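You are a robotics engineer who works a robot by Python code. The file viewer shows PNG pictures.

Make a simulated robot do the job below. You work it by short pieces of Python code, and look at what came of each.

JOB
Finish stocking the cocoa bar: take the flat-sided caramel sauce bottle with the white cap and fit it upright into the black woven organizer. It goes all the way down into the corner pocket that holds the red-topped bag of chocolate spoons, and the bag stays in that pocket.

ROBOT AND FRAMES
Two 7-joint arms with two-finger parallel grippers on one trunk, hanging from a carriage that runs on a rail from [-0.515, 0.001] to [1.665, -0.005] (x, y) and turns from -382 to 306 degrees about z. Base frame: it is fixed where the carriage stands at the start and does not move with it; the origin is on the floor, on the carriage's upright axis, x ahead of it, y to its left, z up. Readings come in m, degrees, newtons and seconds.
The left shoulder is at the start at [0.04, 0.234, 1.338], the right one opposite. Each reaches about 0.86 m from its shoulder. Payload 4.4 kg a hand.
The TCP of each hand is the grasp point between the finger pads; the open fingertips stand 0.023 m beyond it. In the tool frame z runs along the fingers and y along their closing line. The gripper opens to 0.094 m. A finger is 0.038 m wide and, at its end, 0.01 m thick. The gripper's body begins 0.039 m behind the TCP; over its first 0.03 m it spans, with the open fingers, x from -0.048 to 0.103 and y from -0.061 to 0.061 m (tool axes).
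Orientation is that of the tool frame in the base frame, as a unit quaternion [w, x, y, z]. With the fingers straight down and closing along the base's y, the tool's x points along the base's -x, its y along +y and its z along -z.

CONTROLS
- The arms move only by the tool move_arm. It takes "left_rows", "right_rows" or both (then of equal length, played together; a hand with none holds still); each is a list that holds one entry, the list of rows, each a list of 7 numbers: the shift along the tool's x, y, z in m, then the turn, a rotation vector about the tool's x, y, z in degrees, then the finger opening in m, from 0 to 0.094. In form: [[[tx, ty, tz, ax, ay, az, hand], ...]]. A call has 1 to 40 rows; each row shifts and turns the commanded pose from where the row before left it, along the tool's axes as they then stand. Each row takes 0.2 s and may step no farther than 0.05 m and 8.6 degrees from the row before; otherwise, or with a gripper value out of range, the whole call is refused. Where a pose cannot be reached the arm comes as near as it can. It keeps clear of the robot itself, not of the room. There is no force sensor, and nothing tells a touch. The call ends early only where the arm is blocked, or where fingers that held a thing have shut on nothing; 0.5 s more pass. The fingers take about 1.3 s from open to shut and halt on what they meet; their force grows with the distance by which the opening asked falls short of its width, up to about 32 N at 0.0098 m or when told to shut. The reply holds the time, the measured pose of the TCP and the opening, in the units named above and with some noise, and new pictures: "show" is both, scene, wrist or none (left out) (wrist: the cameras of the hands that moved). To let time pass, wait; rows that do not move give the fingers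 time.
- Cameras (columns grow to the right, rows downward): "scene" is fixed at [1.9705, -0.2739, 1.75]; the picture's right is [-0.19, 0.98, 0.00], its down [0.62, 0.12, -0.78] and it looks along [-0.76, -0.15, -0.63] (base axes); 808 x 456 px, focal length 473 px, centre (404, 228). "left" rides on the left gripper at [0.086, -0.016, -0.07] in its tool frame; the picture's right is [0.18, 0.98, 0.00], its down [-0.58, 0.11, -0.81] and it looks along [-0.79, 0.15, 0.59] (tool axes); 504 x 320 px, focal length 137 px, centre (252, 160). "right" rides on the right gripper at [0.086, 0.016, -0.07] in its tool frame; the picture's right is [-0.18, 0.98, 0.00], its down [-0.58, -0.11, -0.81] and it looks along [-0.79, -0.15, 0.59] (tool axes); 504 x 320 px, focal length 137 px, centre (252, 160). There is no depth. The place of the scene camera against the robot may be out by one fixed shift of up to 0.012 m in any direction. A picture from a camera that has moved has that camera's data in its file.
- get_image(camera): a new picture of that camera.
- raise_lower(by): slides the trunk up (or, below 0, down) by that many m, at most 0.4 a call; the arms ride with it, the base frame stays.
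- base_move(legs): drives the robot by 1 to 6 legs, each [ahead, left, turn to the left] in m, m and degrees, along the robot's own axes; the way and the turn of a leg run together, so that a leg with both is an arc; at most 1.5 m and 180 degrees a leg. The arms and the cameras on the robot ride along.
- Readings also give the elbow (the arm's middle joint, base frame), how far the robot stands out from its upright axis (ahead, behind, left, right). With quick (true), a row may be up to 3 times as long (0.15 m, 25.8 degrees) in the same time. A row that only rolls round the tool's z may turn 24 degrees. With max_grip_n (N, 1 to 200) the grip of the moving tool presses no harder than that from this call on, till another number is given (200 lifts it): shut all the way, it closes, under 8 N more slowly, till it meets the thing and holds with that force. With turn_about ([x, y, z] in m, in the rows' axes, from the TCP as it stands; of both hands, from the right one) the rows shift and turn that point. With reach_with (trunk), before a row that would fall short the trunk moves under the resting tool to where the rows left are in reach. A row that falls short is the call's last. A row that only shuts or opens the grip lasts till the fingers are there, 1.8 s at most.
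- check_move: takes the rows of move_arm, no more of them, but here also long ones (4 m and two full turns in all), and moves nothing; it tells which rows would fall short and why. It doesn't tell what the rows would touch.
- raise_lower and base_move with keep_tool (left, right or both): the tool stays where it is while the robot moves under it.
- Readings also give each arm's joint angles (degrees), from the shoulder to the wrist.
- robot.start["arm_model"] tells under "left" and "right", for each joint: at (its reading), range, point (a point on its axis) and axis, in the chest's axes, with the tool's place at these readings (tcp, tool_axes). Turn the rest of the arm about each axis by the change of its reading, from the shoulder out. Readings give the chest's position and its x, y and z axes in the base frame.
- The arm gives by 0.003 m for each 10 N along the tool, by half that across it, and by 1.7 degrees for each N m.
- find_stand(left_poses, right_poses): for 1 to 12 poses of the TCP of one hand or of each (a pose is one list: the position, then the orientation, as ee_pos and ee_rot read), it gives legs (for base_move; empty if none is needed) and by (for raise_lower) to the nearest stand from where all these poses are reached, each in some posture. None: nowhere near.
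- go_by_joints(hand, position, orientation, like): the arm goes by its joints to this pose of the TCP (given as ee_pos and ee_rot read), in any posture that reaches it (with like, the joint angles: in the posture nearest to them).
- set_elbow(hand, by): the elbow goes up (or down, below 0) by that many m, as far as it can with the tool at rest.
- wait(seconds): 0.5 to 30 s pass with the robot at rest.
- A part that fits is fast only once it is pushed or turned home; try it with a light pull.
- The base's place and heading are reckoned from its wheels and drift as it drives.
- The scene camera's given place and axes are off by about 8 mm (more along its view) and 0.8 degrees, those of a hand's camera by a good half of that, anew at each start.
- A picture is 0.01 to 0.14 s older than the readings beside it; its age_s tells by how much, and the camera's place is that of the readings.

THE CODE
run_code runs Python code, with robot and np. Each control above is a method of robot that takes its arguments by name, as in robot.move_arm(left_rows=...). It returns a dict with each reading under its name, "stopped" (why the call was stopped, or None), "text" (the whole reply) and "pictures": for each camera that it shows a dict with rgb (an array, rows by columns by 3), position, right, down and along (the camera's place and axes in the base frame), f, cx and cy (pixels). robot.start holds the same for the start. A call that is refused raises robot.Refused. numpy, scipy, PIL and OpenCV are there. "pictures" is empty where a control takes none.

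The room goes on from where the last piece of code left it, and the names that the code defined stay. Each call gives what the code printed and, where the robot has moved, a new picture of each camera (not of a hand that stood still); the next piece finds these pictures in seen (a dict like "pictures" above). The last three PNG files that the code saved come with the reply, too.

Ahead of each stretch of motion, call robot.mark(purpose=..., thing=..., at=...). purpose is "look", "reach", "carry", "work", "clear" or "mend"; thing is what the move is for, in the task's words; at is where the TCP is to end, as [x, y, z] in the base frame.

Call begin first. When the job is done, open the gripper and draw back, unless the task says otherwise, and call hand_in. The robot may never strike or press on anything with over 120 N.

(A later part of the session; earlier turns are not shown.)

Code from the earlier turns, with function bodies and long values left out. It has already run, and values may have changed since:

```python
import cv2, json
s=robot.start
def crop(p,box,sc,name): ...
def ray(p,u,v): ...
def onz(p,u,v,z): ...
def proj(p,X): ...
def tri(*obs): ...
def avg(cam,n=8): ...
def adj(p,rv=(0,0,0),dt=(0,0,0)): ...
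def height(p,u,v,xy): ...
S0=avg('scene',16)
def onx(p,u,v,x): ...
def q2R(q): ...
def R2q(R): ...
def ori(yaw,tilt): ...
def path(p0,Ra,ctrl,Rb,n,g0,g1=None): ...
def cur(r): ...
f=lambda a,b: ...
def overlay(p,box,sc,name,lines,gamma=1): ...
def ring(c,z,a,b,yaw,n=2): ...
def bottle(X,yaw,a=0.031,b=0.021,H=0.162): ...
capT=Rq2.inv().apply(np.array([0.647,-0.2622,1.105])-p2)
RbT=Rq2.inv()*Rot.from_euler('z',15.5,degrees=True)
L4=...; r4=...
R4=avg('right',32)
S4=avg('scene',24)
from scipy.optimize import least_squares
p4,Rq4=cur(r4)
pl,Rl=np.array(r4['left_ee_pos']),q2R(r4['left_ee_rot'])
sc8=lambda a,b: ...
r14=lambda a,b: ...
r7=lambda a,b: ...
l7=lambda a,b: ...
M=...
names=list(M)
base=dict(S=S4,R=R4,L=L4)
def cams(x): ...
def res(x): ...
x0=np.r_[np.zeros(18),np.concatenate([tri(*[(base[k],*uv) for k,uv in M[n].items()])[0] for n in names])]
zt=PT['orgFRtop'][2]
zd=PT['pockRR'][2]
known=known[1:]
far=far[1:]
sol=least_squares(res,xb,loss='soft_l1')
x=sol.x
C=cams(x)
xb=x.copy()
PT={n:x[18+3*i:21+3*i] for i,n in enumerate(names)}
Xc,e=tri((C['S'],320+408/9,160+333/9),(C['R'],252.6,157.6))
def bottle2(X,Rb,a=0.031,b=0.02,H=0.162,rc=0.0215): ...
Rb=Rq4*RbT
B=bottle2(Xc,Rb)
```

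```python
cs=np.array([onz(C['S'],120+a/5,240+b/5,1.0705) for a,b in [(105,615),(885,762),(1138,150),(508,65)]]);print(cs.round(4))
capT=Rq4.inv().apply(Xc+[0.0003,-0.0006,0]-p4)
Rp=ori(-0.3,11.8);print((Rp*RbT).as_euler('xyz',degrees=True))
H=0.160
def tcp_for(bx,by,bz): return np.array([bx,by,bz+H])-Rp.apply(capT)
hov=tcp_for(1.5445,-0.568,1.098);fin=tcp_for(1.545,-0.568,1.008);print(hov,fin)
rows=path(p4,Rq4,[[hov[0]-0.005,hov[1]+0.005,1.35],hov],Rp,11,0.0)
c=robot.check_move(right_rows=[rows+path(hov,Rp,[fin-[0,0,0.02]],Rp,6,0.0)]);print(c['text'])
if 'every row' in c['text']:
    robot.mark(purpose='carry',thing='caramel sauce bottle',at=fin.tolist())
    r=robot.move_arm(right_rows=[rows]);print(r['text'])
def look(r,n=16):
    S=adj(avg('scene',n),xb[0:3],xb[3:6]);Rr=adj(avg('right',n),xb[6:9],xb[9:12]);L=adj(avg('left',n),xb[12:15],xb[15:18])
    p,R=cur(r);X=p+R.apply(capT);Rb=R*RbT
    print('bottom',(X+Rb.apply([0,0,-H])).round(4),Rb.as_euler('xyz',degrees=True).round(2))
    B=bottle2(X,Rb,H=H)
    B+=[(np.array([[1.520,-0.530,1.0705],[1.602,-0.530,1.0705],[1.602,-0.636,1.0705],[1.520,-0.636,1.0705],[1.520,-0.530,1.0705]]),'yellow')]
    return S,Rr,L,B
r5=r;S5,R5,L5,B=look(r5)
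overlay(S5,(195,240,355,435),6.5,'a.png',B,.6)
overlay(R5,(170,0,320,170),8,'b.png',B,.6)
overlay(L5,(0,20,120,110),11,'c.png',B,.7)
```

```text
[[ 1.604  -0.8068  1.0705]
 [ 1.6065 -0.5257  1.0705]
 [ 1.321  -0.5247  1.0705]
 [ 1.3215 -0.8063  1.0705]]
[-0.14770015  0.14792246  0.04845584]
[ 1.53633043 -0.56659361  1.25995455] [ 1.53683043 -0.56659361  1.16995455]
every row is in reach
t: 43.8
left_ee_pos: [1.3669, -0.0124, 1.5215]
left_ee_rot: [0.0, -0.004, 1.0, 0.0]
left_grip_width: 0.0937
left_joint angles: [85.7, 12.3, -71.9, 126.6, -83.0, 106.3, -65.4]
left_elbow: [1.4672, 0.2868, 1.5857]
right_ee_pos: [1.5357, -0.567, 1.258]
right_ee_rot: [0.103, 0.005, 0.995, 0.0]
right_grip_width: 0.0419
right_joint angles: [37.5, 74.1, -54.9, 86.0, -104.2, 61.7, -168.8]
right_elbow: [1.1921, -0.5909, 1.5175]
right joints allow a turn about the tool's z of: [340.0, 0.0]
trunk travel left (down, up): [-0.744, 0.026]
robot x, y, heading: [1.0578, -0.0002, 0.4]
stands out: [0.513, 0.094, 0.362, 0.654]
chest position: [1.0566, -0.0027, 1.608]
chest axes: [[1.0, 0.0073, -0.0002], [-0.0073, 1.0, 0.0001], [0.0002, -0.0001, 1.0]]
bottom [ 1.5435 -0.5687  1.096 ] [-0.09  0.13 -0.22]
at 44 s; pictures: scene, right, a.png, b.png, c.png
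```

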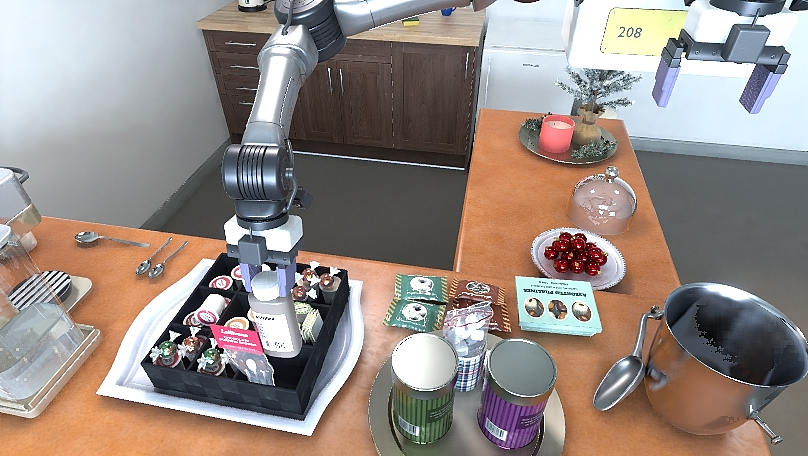

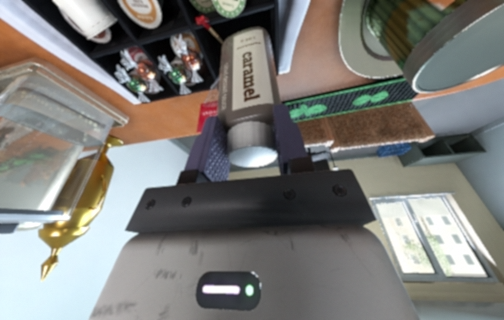

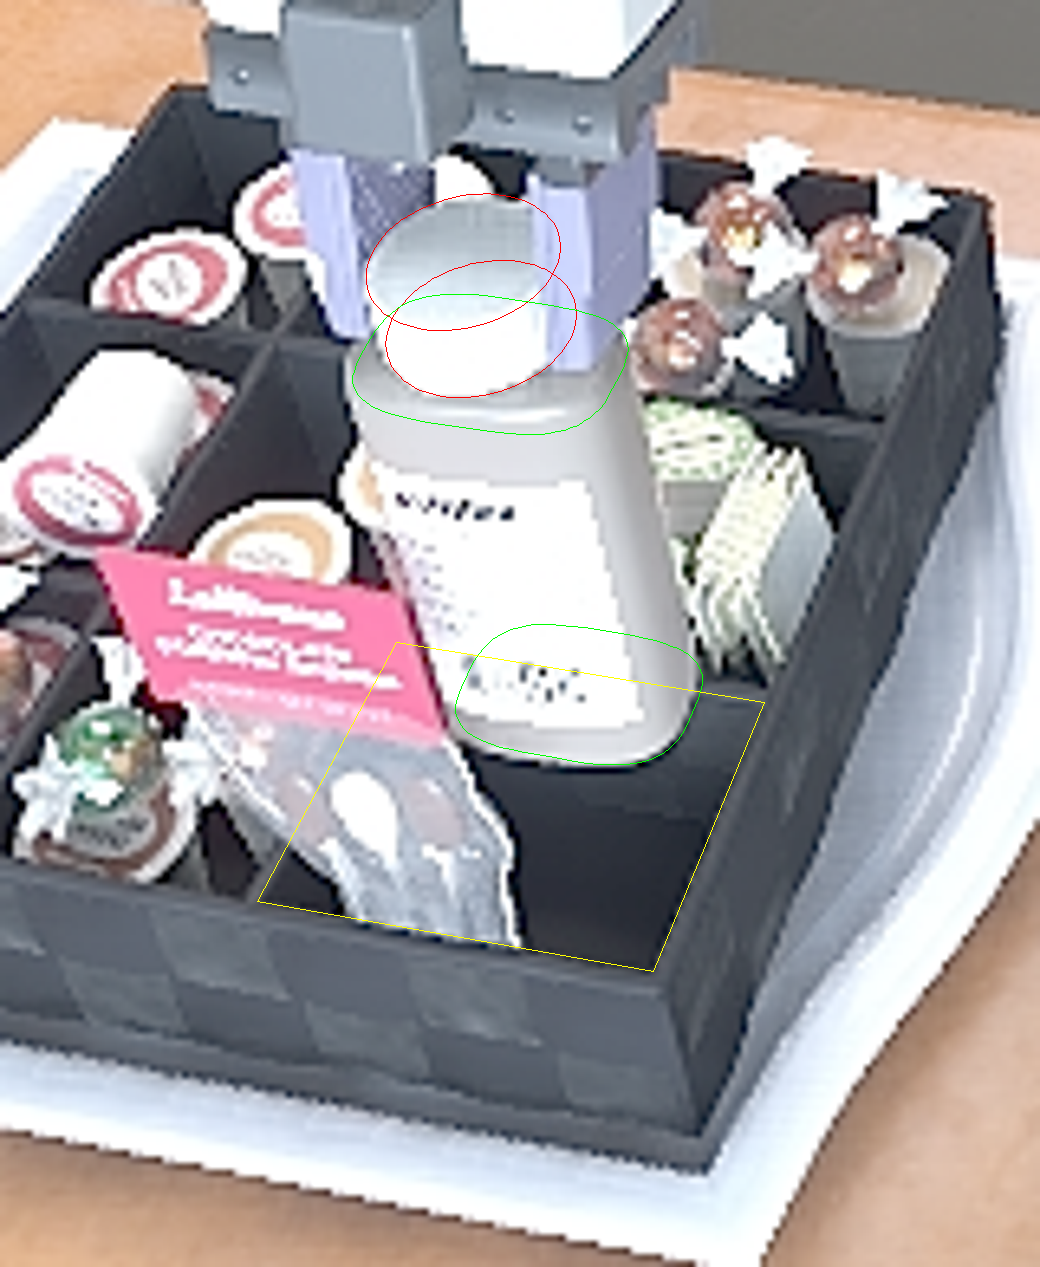

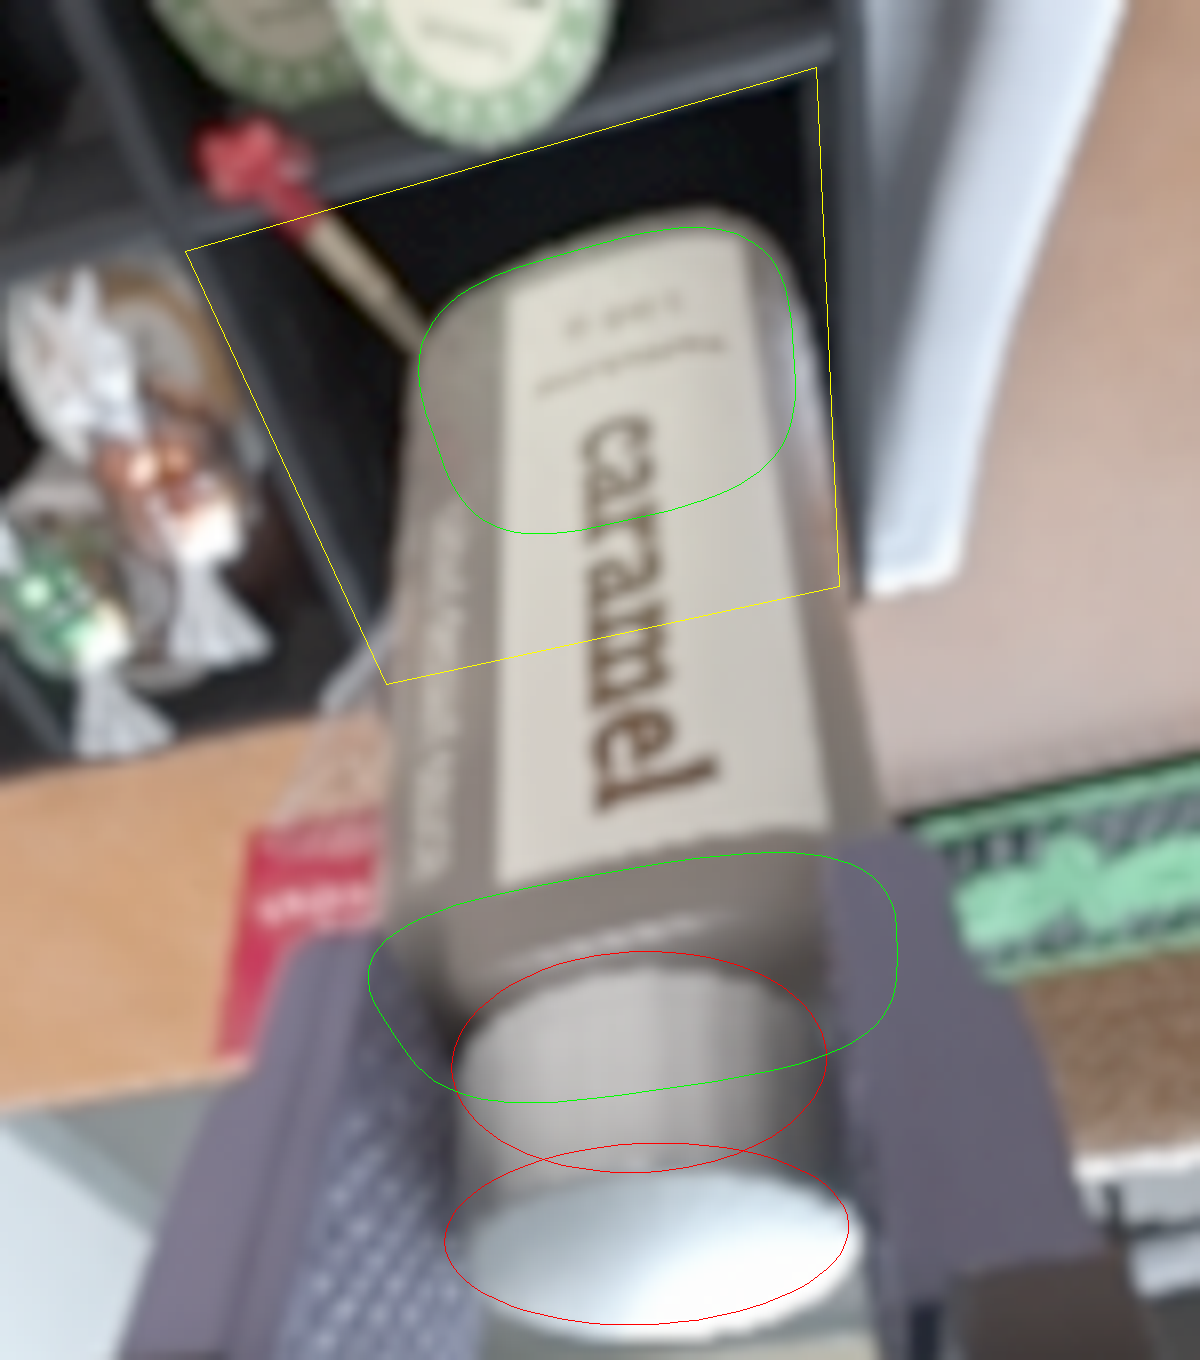

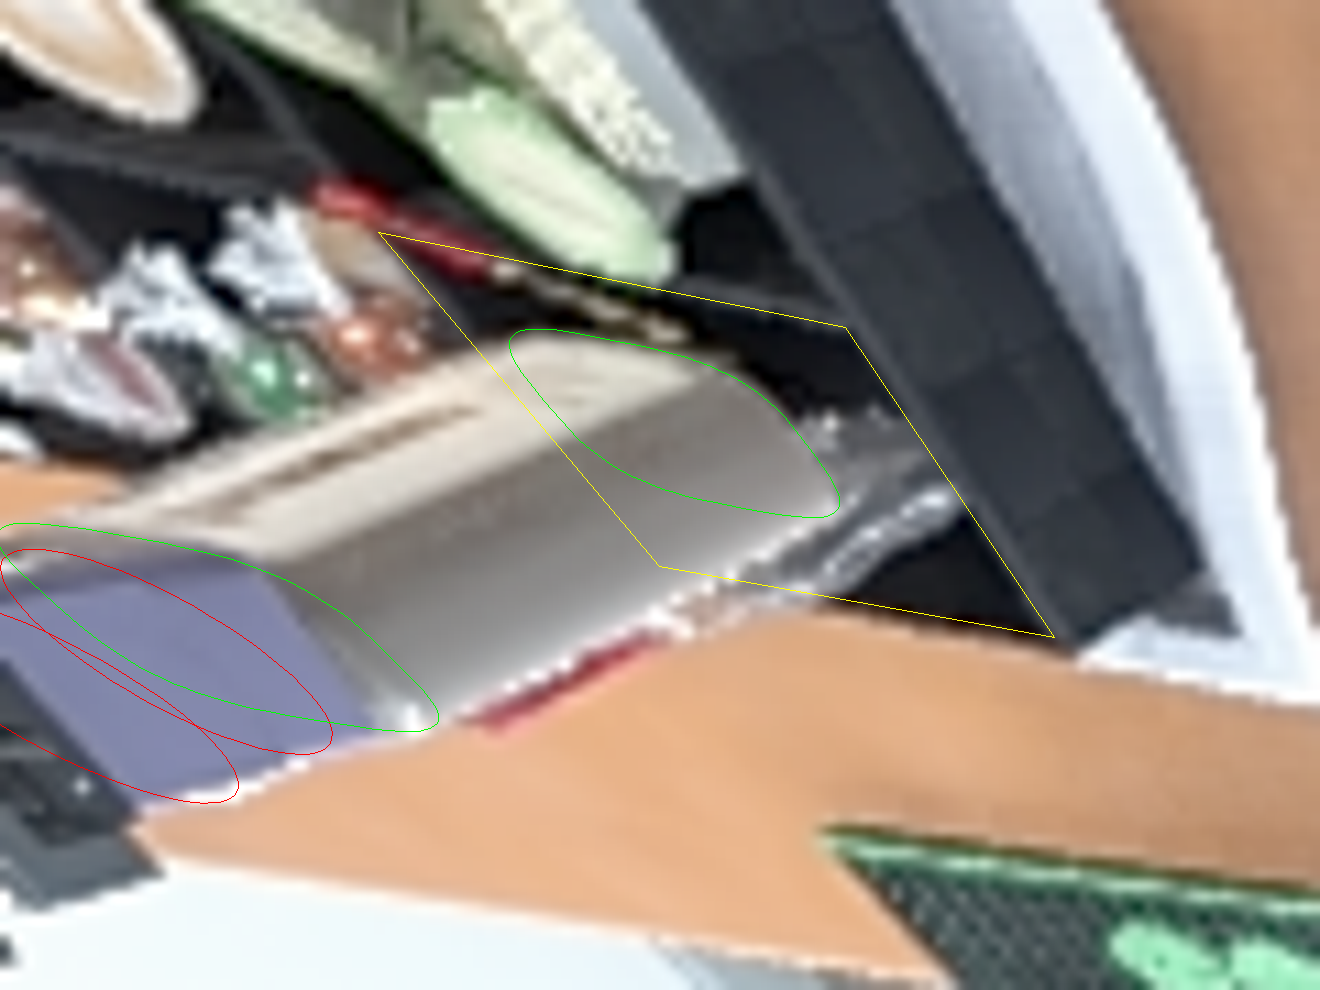

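```python
def plane(p,a,b):
    o,d1=ray(p,*a);_,d2=ray(p,*b);n=np.cross(d1,d2);return n/np.linalg.norm(n),o
n1,o1=plane(L5,(490/11,20+268/11),(685/11,20+332/11))
for a,b in [(300,220),(415,345)]:
    o,d=ray(R5,170+a/8,b/8);print('pick',(o+d*((o1-o)@n1)/(d@n1)).round(4))
p,R=cur(r5)
t1=tcp_for(1.546,-0.5703,1.062)
rows=path(p,R,[[t1[0],t1[1],p[2]-0.005],t1],R,4,0.0)
r=robot.move_arm(right_rows=[rows]);print(r['text'])
r6=r;S6,R6,L6,B=look(r6)
overlay(S6,(195,240,355,435),6.5,'a.png',B,.6)
overlay(R6,(170,0,320,170),8,'b.png',B,.6)
overlay(L6,(0,20,120,110),11,'c.png',B,.7)
```

```text
pick [ 1.5163 -0.6121  1.0819]
pick [ 1.5742 -0.6217  0.9909]
t: 45.0
left_ee_pos: [1.3669, -0.0122, 1.5215]
left_ee_rot: [0.0, -0.004, 1.0, 0.0]
left_grip_width: 0.0937
left_joint angles: [85.7, 12.3, -71.9, 126.6, -83.0, 106.3, -65.4]
left_elbow: [1.4672, 0.2868, 1.5857]
right_ee_pos: [1.5389, -0.5685, 1.2224]
right_ee_rot: [0.103, 0.004, 0.995, 0.001]
right_grip_width: 0.0419
right_joint angles: [35.9, 71.1, -55.9, 81.8, -105.3, 58.5, -170.3]
right_elbow: [1.198, -0.582, 1.5015]
right joints allow a turn about the tool's z of: [360.0, 0.0]
trunk travel left (down, up): [-0.744, 0.026]
robot x, y, heading: [1.0578, -0.0002, 0.4]
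stands out: [0.516, 0.094, 0.362, 0.651]
chest position: [1.0566, -0.0026, 1.608]
chest axes: [[1.0, 0.0073, -0.0001], [-0.0073, 1.0, 0.0002], [0.0001, -0.0002, 1.0]]
bottom [ 1.5467 -0.5699  1.0604] [ 0.01  0.13 -0.1 ]
at 45 s; pictures: scene, right, a.png, b.png, c.png
```

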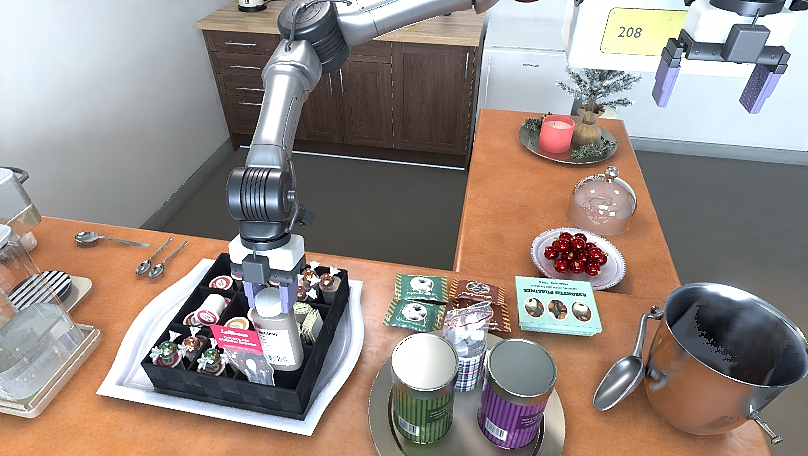

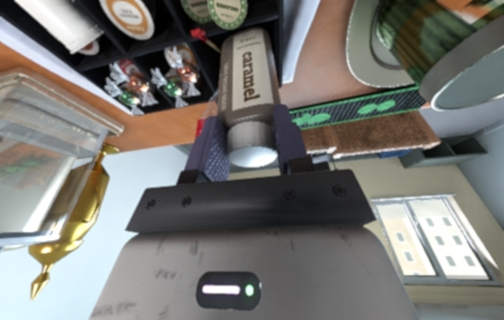

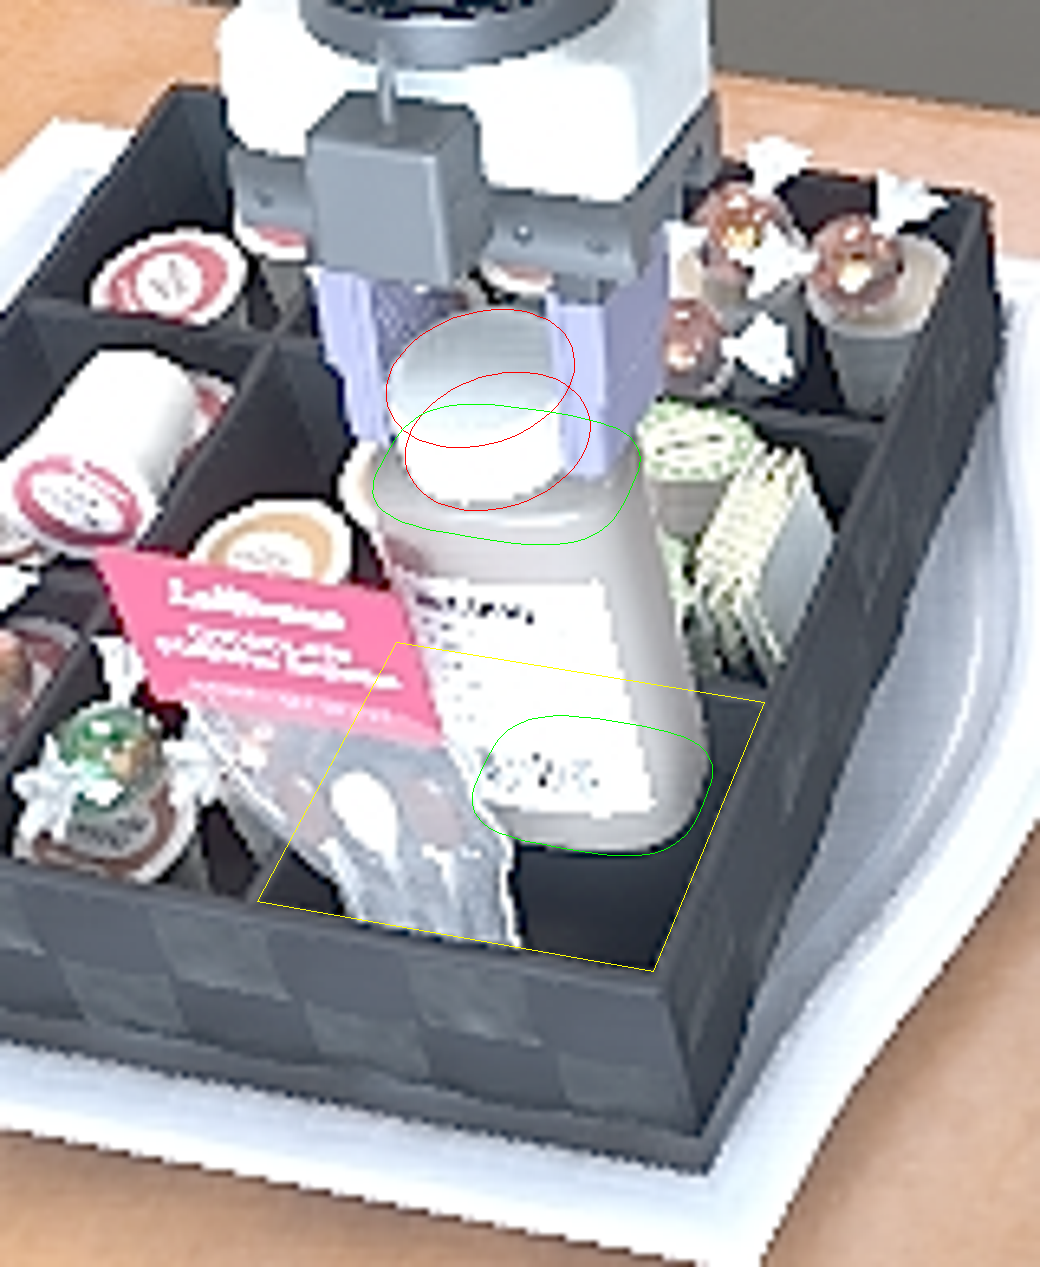

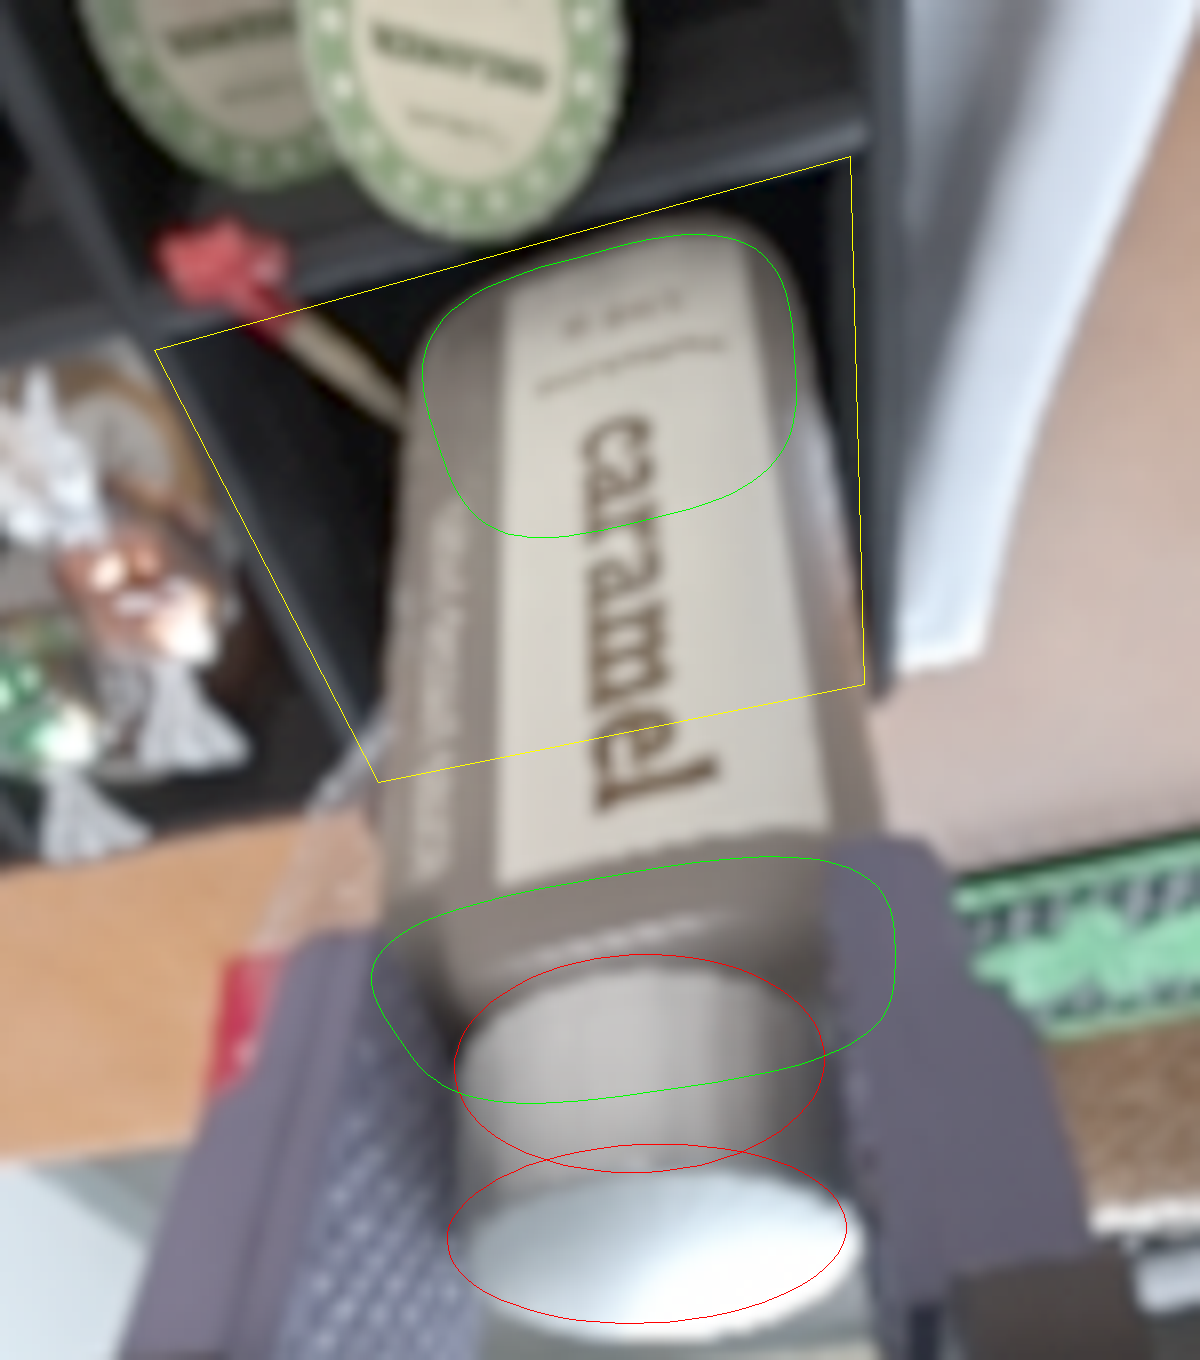

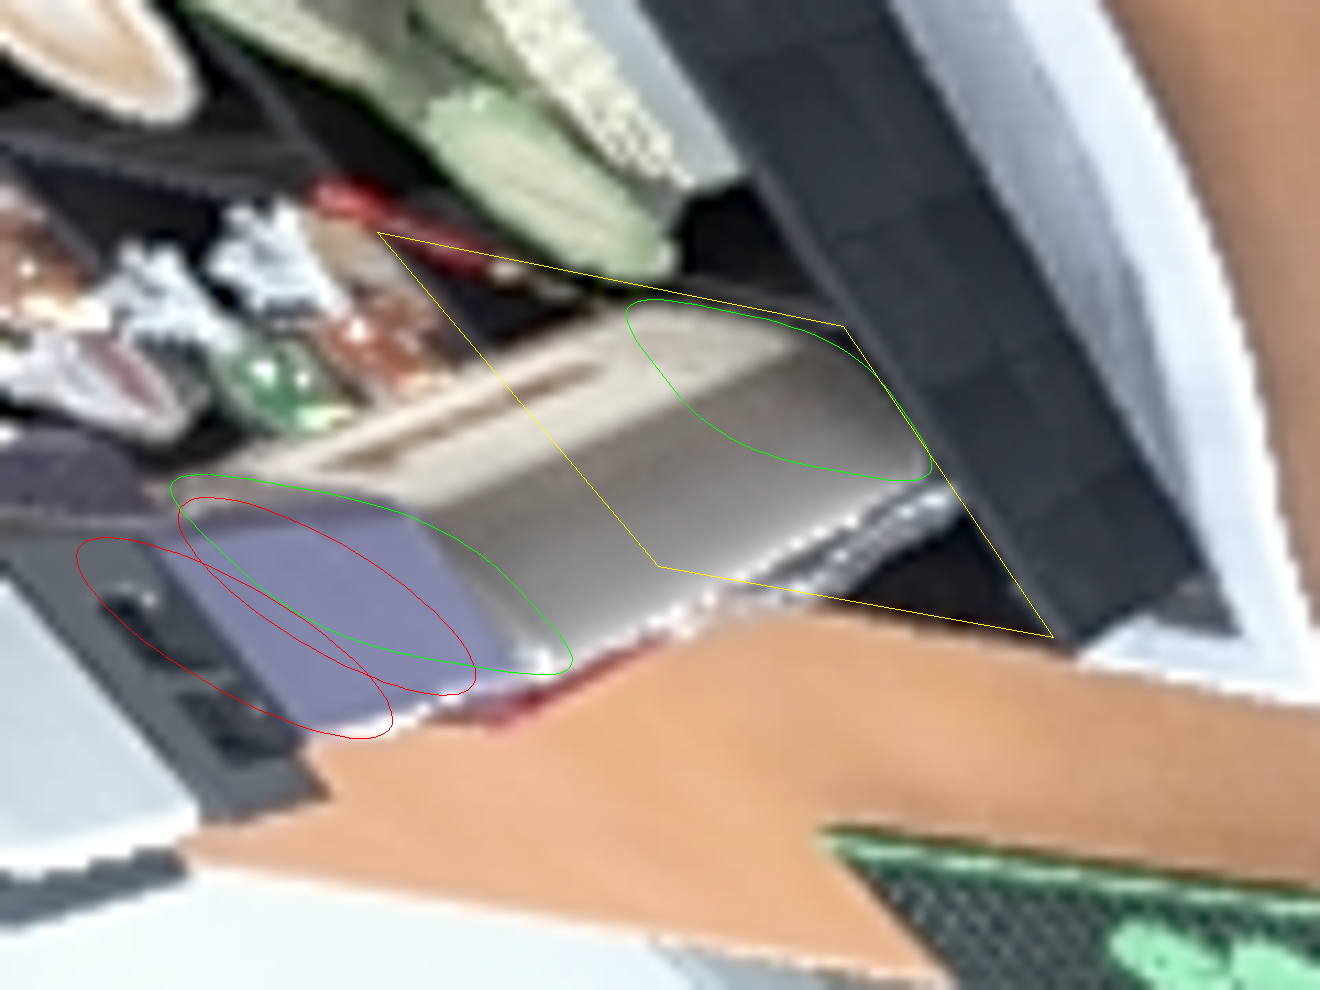

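```python
p,R=cur(r6)
t2=p+[-0.0003,0,-0.055]
rows=path(p,R,[t2],R,8,0.0)
c=robot.check_move(right_rows=[rows]);print(c['text'])
if 'every row' in c['text']:
    robot.mark(purpose='carry',thing='caramel sauce bottle',at=t2.tolist())
    r=robot.move_arm(right_rows=[rows]);print(r['text']);print('aim',t2)
r7_=r;S7,R7,L7,B=look(r7_)
overlay(S7,(195,240,355,435),6.5,'a.png',B,.6)
crop(np.hstack([R6['rgb'][0:190,190:320],R7['rgb'][0:190,190:320]]),(0,0,260,190),6,'b.png')
def shift(A,Bm,box):
    a=cv2.cvtColor(A['rgb'],cv2.COLOR_RGB2GRAY).astype(np.float32)[box[1]:box[3],box[0]:box[2]]
    b=cv2.cvtColor(Bm['rgb'],cv2.COLOR_RGB2GRAY).astype(np.float32)
    W=np.array([[1,0,box[0]],[0,1,box[1]]],np.float32)
    cc,W=cv2.findTransformECC(a,b,W,cv2.MOTION_TRANSLATION);return round(cc,3),(W[:,2]-box[:2]).round(2)
print('label',shift(R6,R7,(236,50,262,104)),'bag',shift(S6,S7,(218,329,250,348)),'organizer',shift(S6,S7,(280,400,320,436)))
```

```text
every row is in reach
t: 46.9
left_ee_pos: [1.3671, -0.0125, 1.5217]
left_ee_rot: [0.0, -0.004, 1.0, 0.0]
left_grip_width: 0.0937
left_joint angles: [85.7, 12.3, -71.9, 126.6, -83.0, 106.3, -65.4]
left_elbow: [1.4672, 0.2868, 1.5857]
right_ee_pos: [1.5378, -0.569, 1.1718]
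right_ee_rot: [0.104, 0.005, 0.995, 0.0]
right_grip_width: 0.0419
right_joint angles: [36.7, 67.3, -62.0, 75.1, -104.7, 52.1, -172.3]
right_elbow: [1.2153, -0.5692, 1.4759]
right joints allow a turn about the tool's z of: [350.0, 0.0]
trunk travel left (down, up): [-0.744, 0.026]
robot x, y, heading: [1.0578, -0.0002, 0.4]
stands out: [0.516, 0.094, 0.362, 0.646]
chest position: [1.0567, -0.0029, 1.6079]
chest axes: [[1.0, 0.0073, 0.0001], [-0.0073, 1.0, -0.0002], [-0.0001, 0.0002, 1.0]]
aim [ 1.5386 -0.5685  1.1674]
bottom [ 1.5459 -0.5707  1.0099] [-0.09  0.01 -0.22]
Traceback (most recent call last):
  File "code18", line 16, in <module>
    print('label',shift(R6,R7,(236,50,262,104)),'bag',shift(S6,S7,(218,329,250,348)),'organizer',shift(S6,S7,(280,400,320,436)))
                  ~~~~~^^^^^^^^^^^^^^^^^^^^^^^^
  File "code18", line 15, in shift
    cc,W=cv2.findTransformECC(a,b,W,cv2.MOTION_TRANSLATION);return round(cc,3),(W[:,2]-box[:2]).round(2)
         ~~~~~~~~~~~~~~~~~~~~^^^^^^^^^^^^^^^^^^^^^^^^^^^^^^
cv2.error: OpenCV(4.12.0) /io/opencv/modules/video/src/ecc.cpp:589: error: (-7:Iterations do not converge) The algorithm stopped before its convergence. The correlation is going to be minimized. Images may be uncorrelated or non-overlapped in function 'findTransformECC'
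at 47 s; pictures: scene, right, a.png, b.png
```

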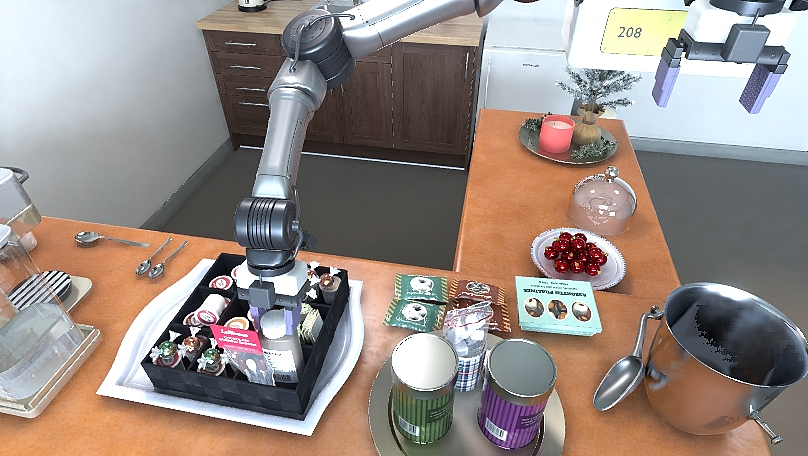

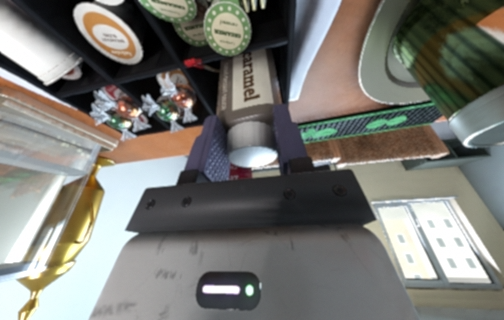

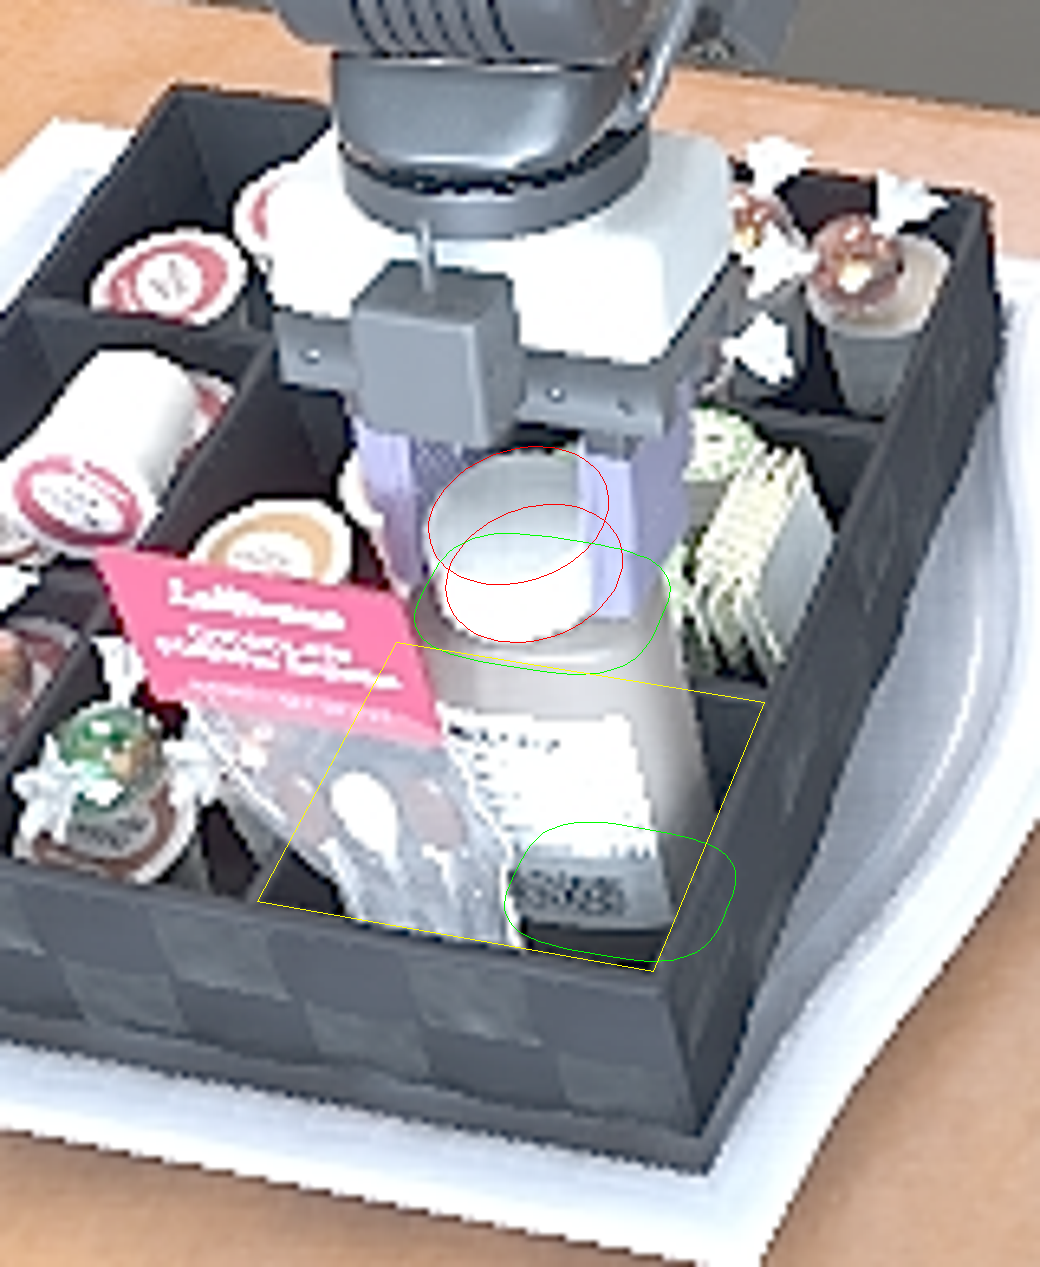

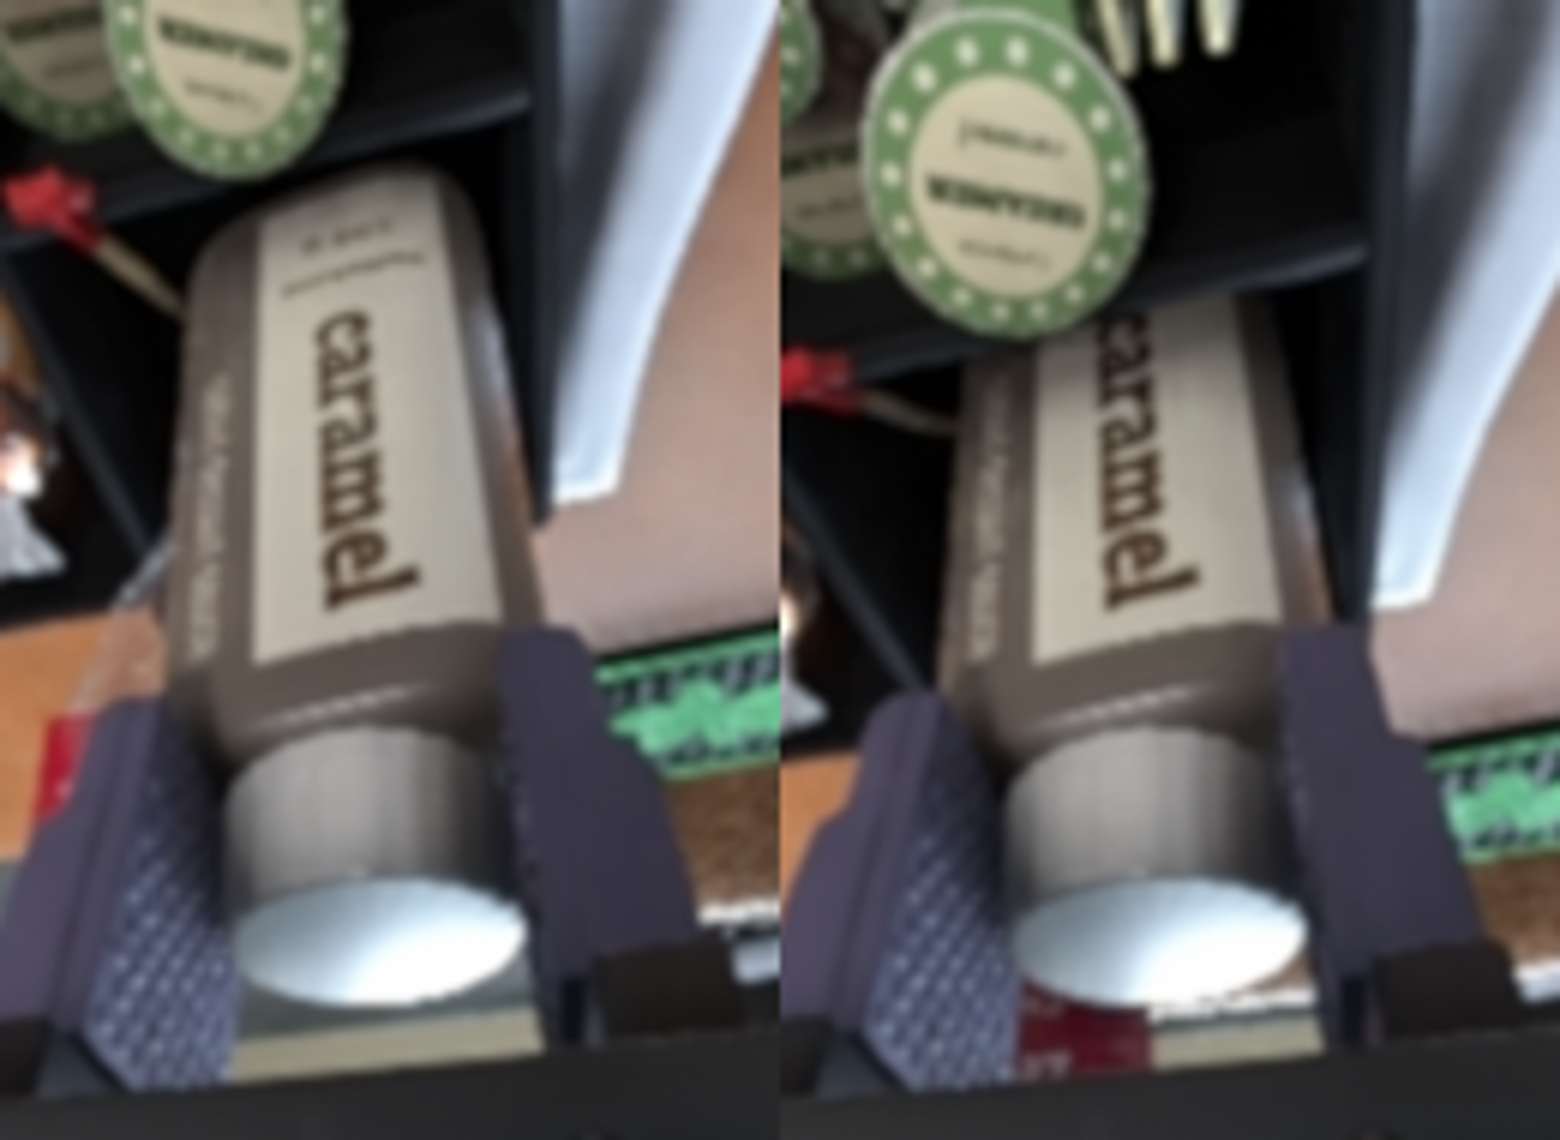

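```python
p,R=cur(r7_)
end=p+[-0.07,0.01,0.15]
robot.mark(purpose='clear',thing='caramel sauce bottle',at=end.tolist())
rows=[[*map(float,R.inv().apply([0,0,0.003])),0,0,0,0.0],[0,0,0,0,0,0,0.072]]+path(p,R,[p+[0,0,0.09],end],R,8,0.072,0.094)
c=robot.check_move(right_rows=[rows]);print(c['text'])
if 'every row' in c['text']:
    r=robot.move_arm(right_rows=[rows]);print(r['text'])
S8=adj(avg('scene',16),xb[0:3],xb[3:6]);R8=avg('right',8);L8=adj(avg('left',8),xb[12:15],xb[15:18])
overlay(S8,(195,240,355,435),6.5,'a.png',B,.7)
overlay(R8,(130,0,330,140),7,'b.png',[],.7)
d=np.abs(S8['rgb'].astype(float)-S0['rgb']*(S8['rgb'][300:].mean()/S0['rgb'][300:].mean()))
crop(np.clip(d*3,0,255).astype(np.uint8),(0,0,808,456),1.8,'c.png')
```

```text
every row is in reach
t: 49.8
left_ee_pos: [1.367, -0.0124, 1.5215]
left_ee_rot: [0.0, -0.005, 1.0, 0.0]
left_grip_width: 0.0937
left_joint angles: [85.7, 12.3, -71.9, 126.6, -83.0, 106.3, -65.4]
left_elbow: [1.4672, 0.2868, 1.5857]
right_ee_pos: [1.4699, -0.5562, 1.322]
right_ee_rot: [0.104, 0.002, 0.995, -0.002]
right_grip_width: 0.0937
right_joint angles: [38.3, 89.3, -58.5, 104.0, -99.8, 59.1, -162.0]
right_elbow: [1.1349, -0.6101, 1.5892]
right joints allow a turn about the tool's z of: [330.0, -10.0]
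trunk travel left (down, up): [-0.744, 0.026]
robot x, y, heading: [1.0578, -0.0002, 0.4]
stands out: [0.478, 0.094, 0.362, 0.67]
chest position: [1.0567, -0.0028, 1.6078]
chest axes: [[1.0, 0.0074, 0.0], [-0.0074, 1.0, 0.0], [0.0, 0.0, 1.0]]
at 50 s; pictures: scene, right, a.png, b.png, c.png
```

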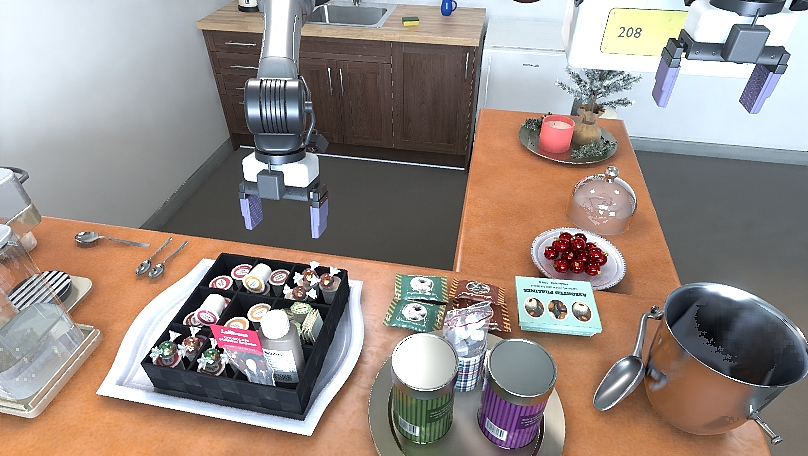

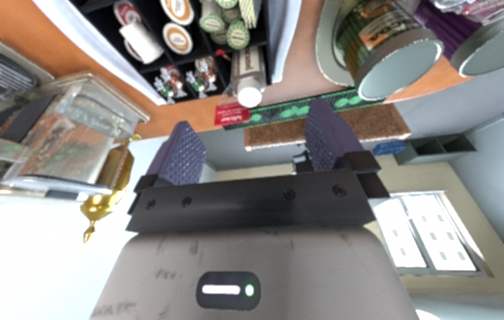

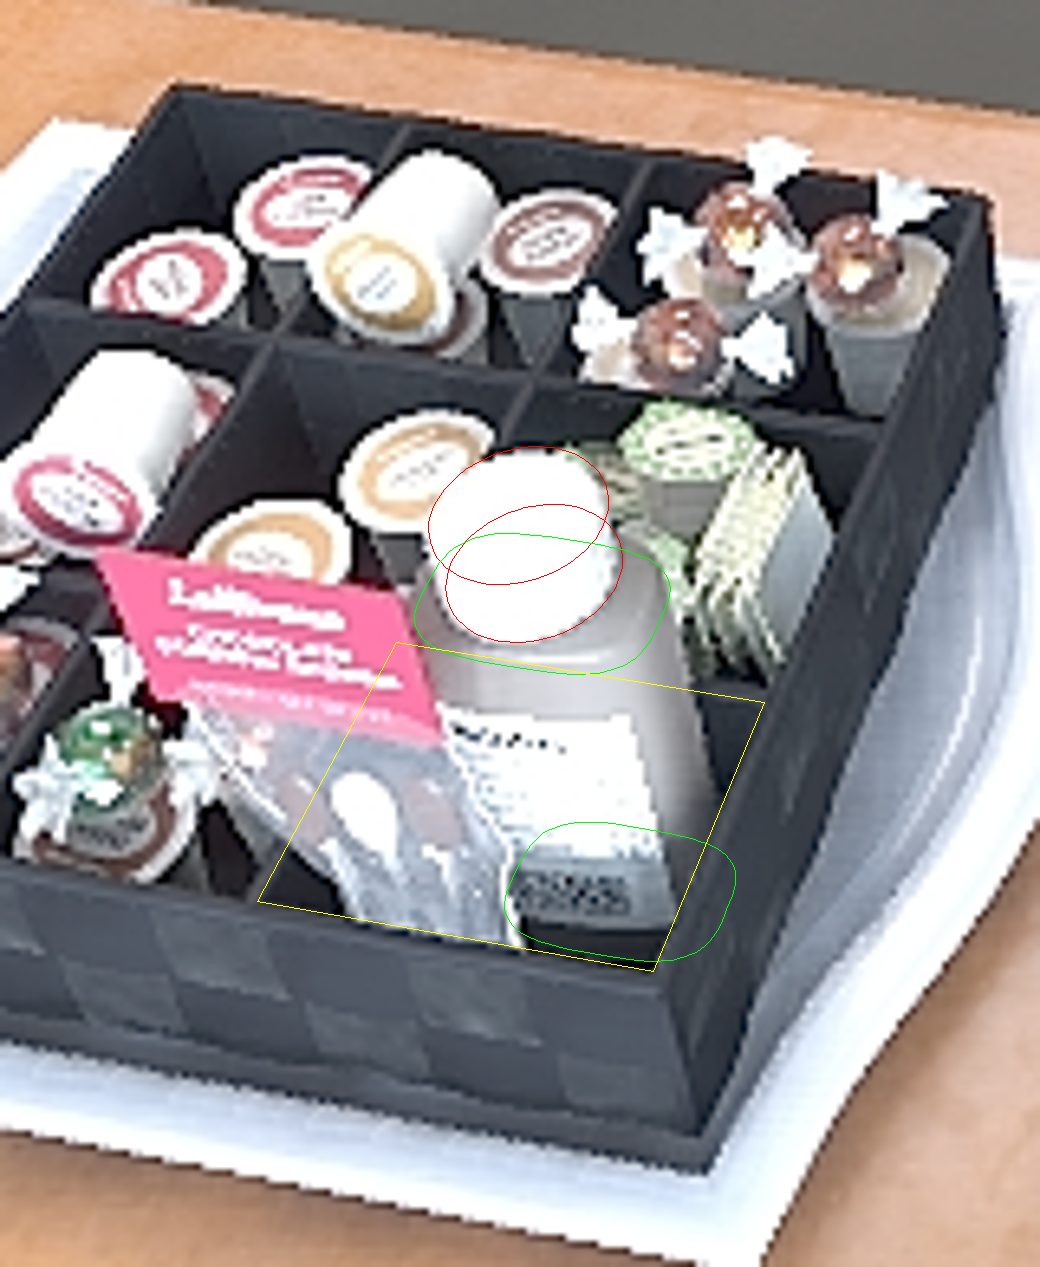

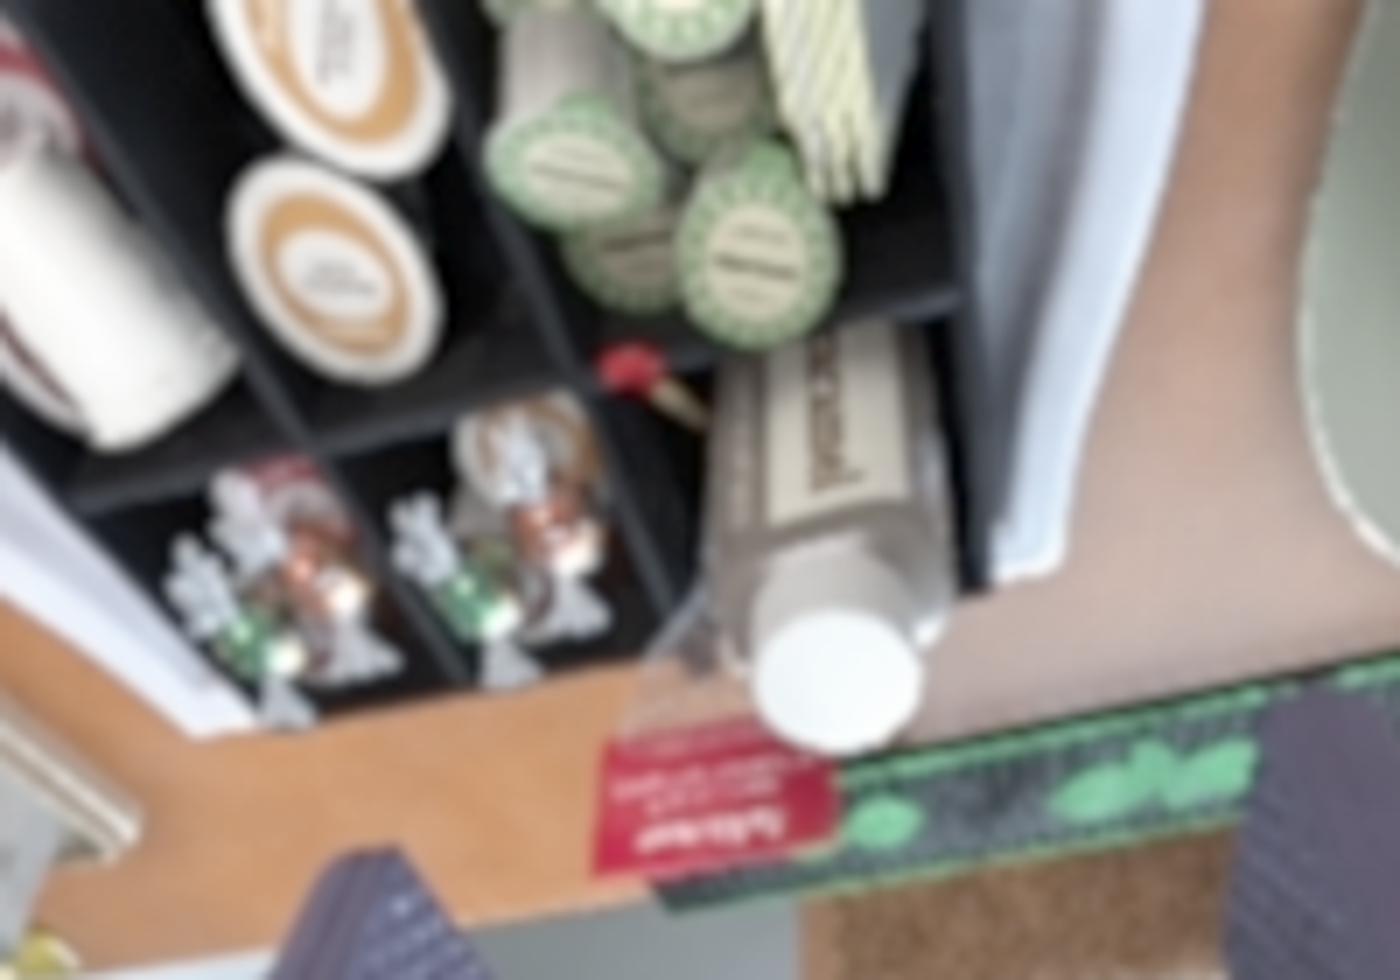

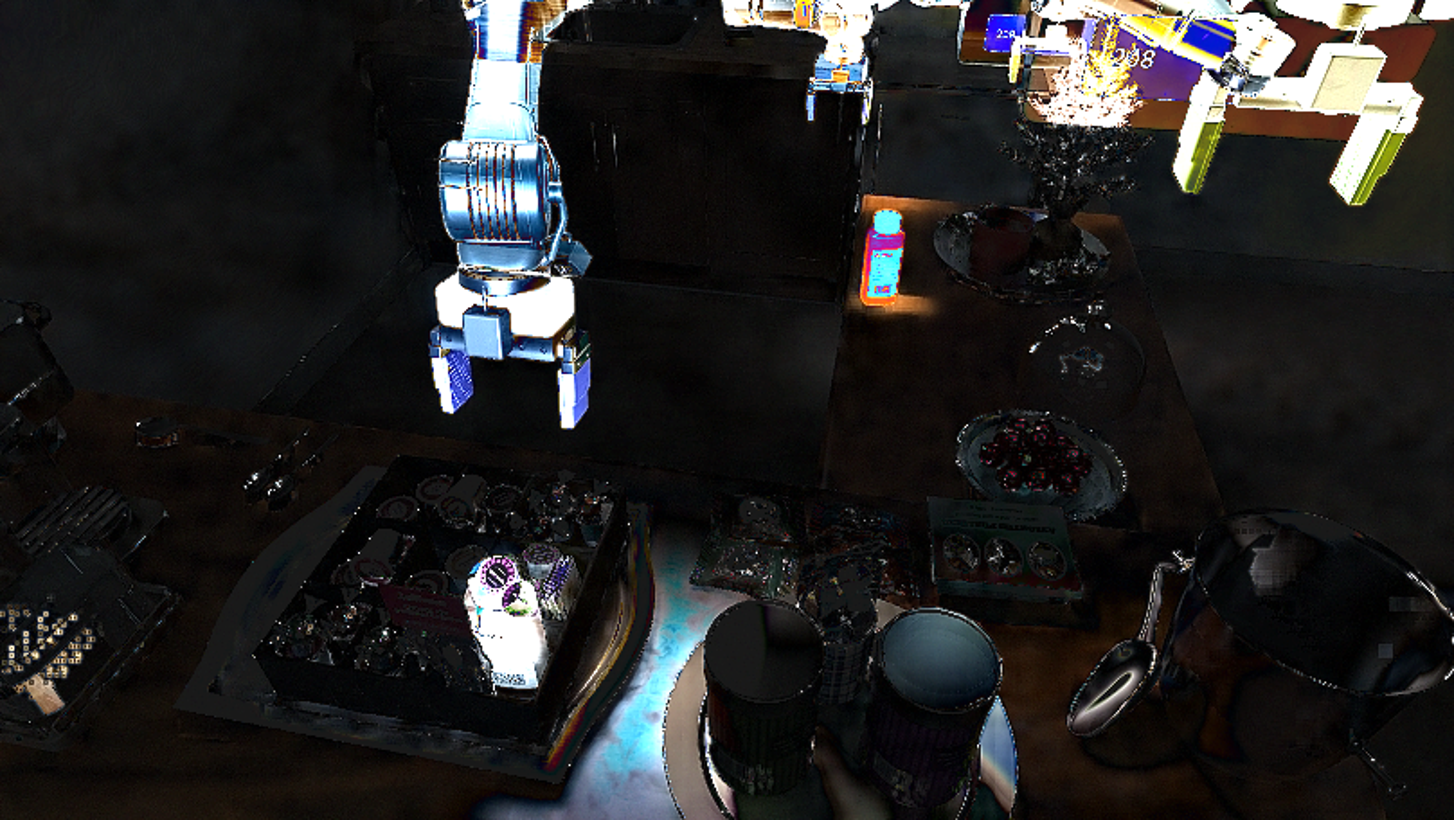

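Request:
hand_in()

```text
Handed in.
```

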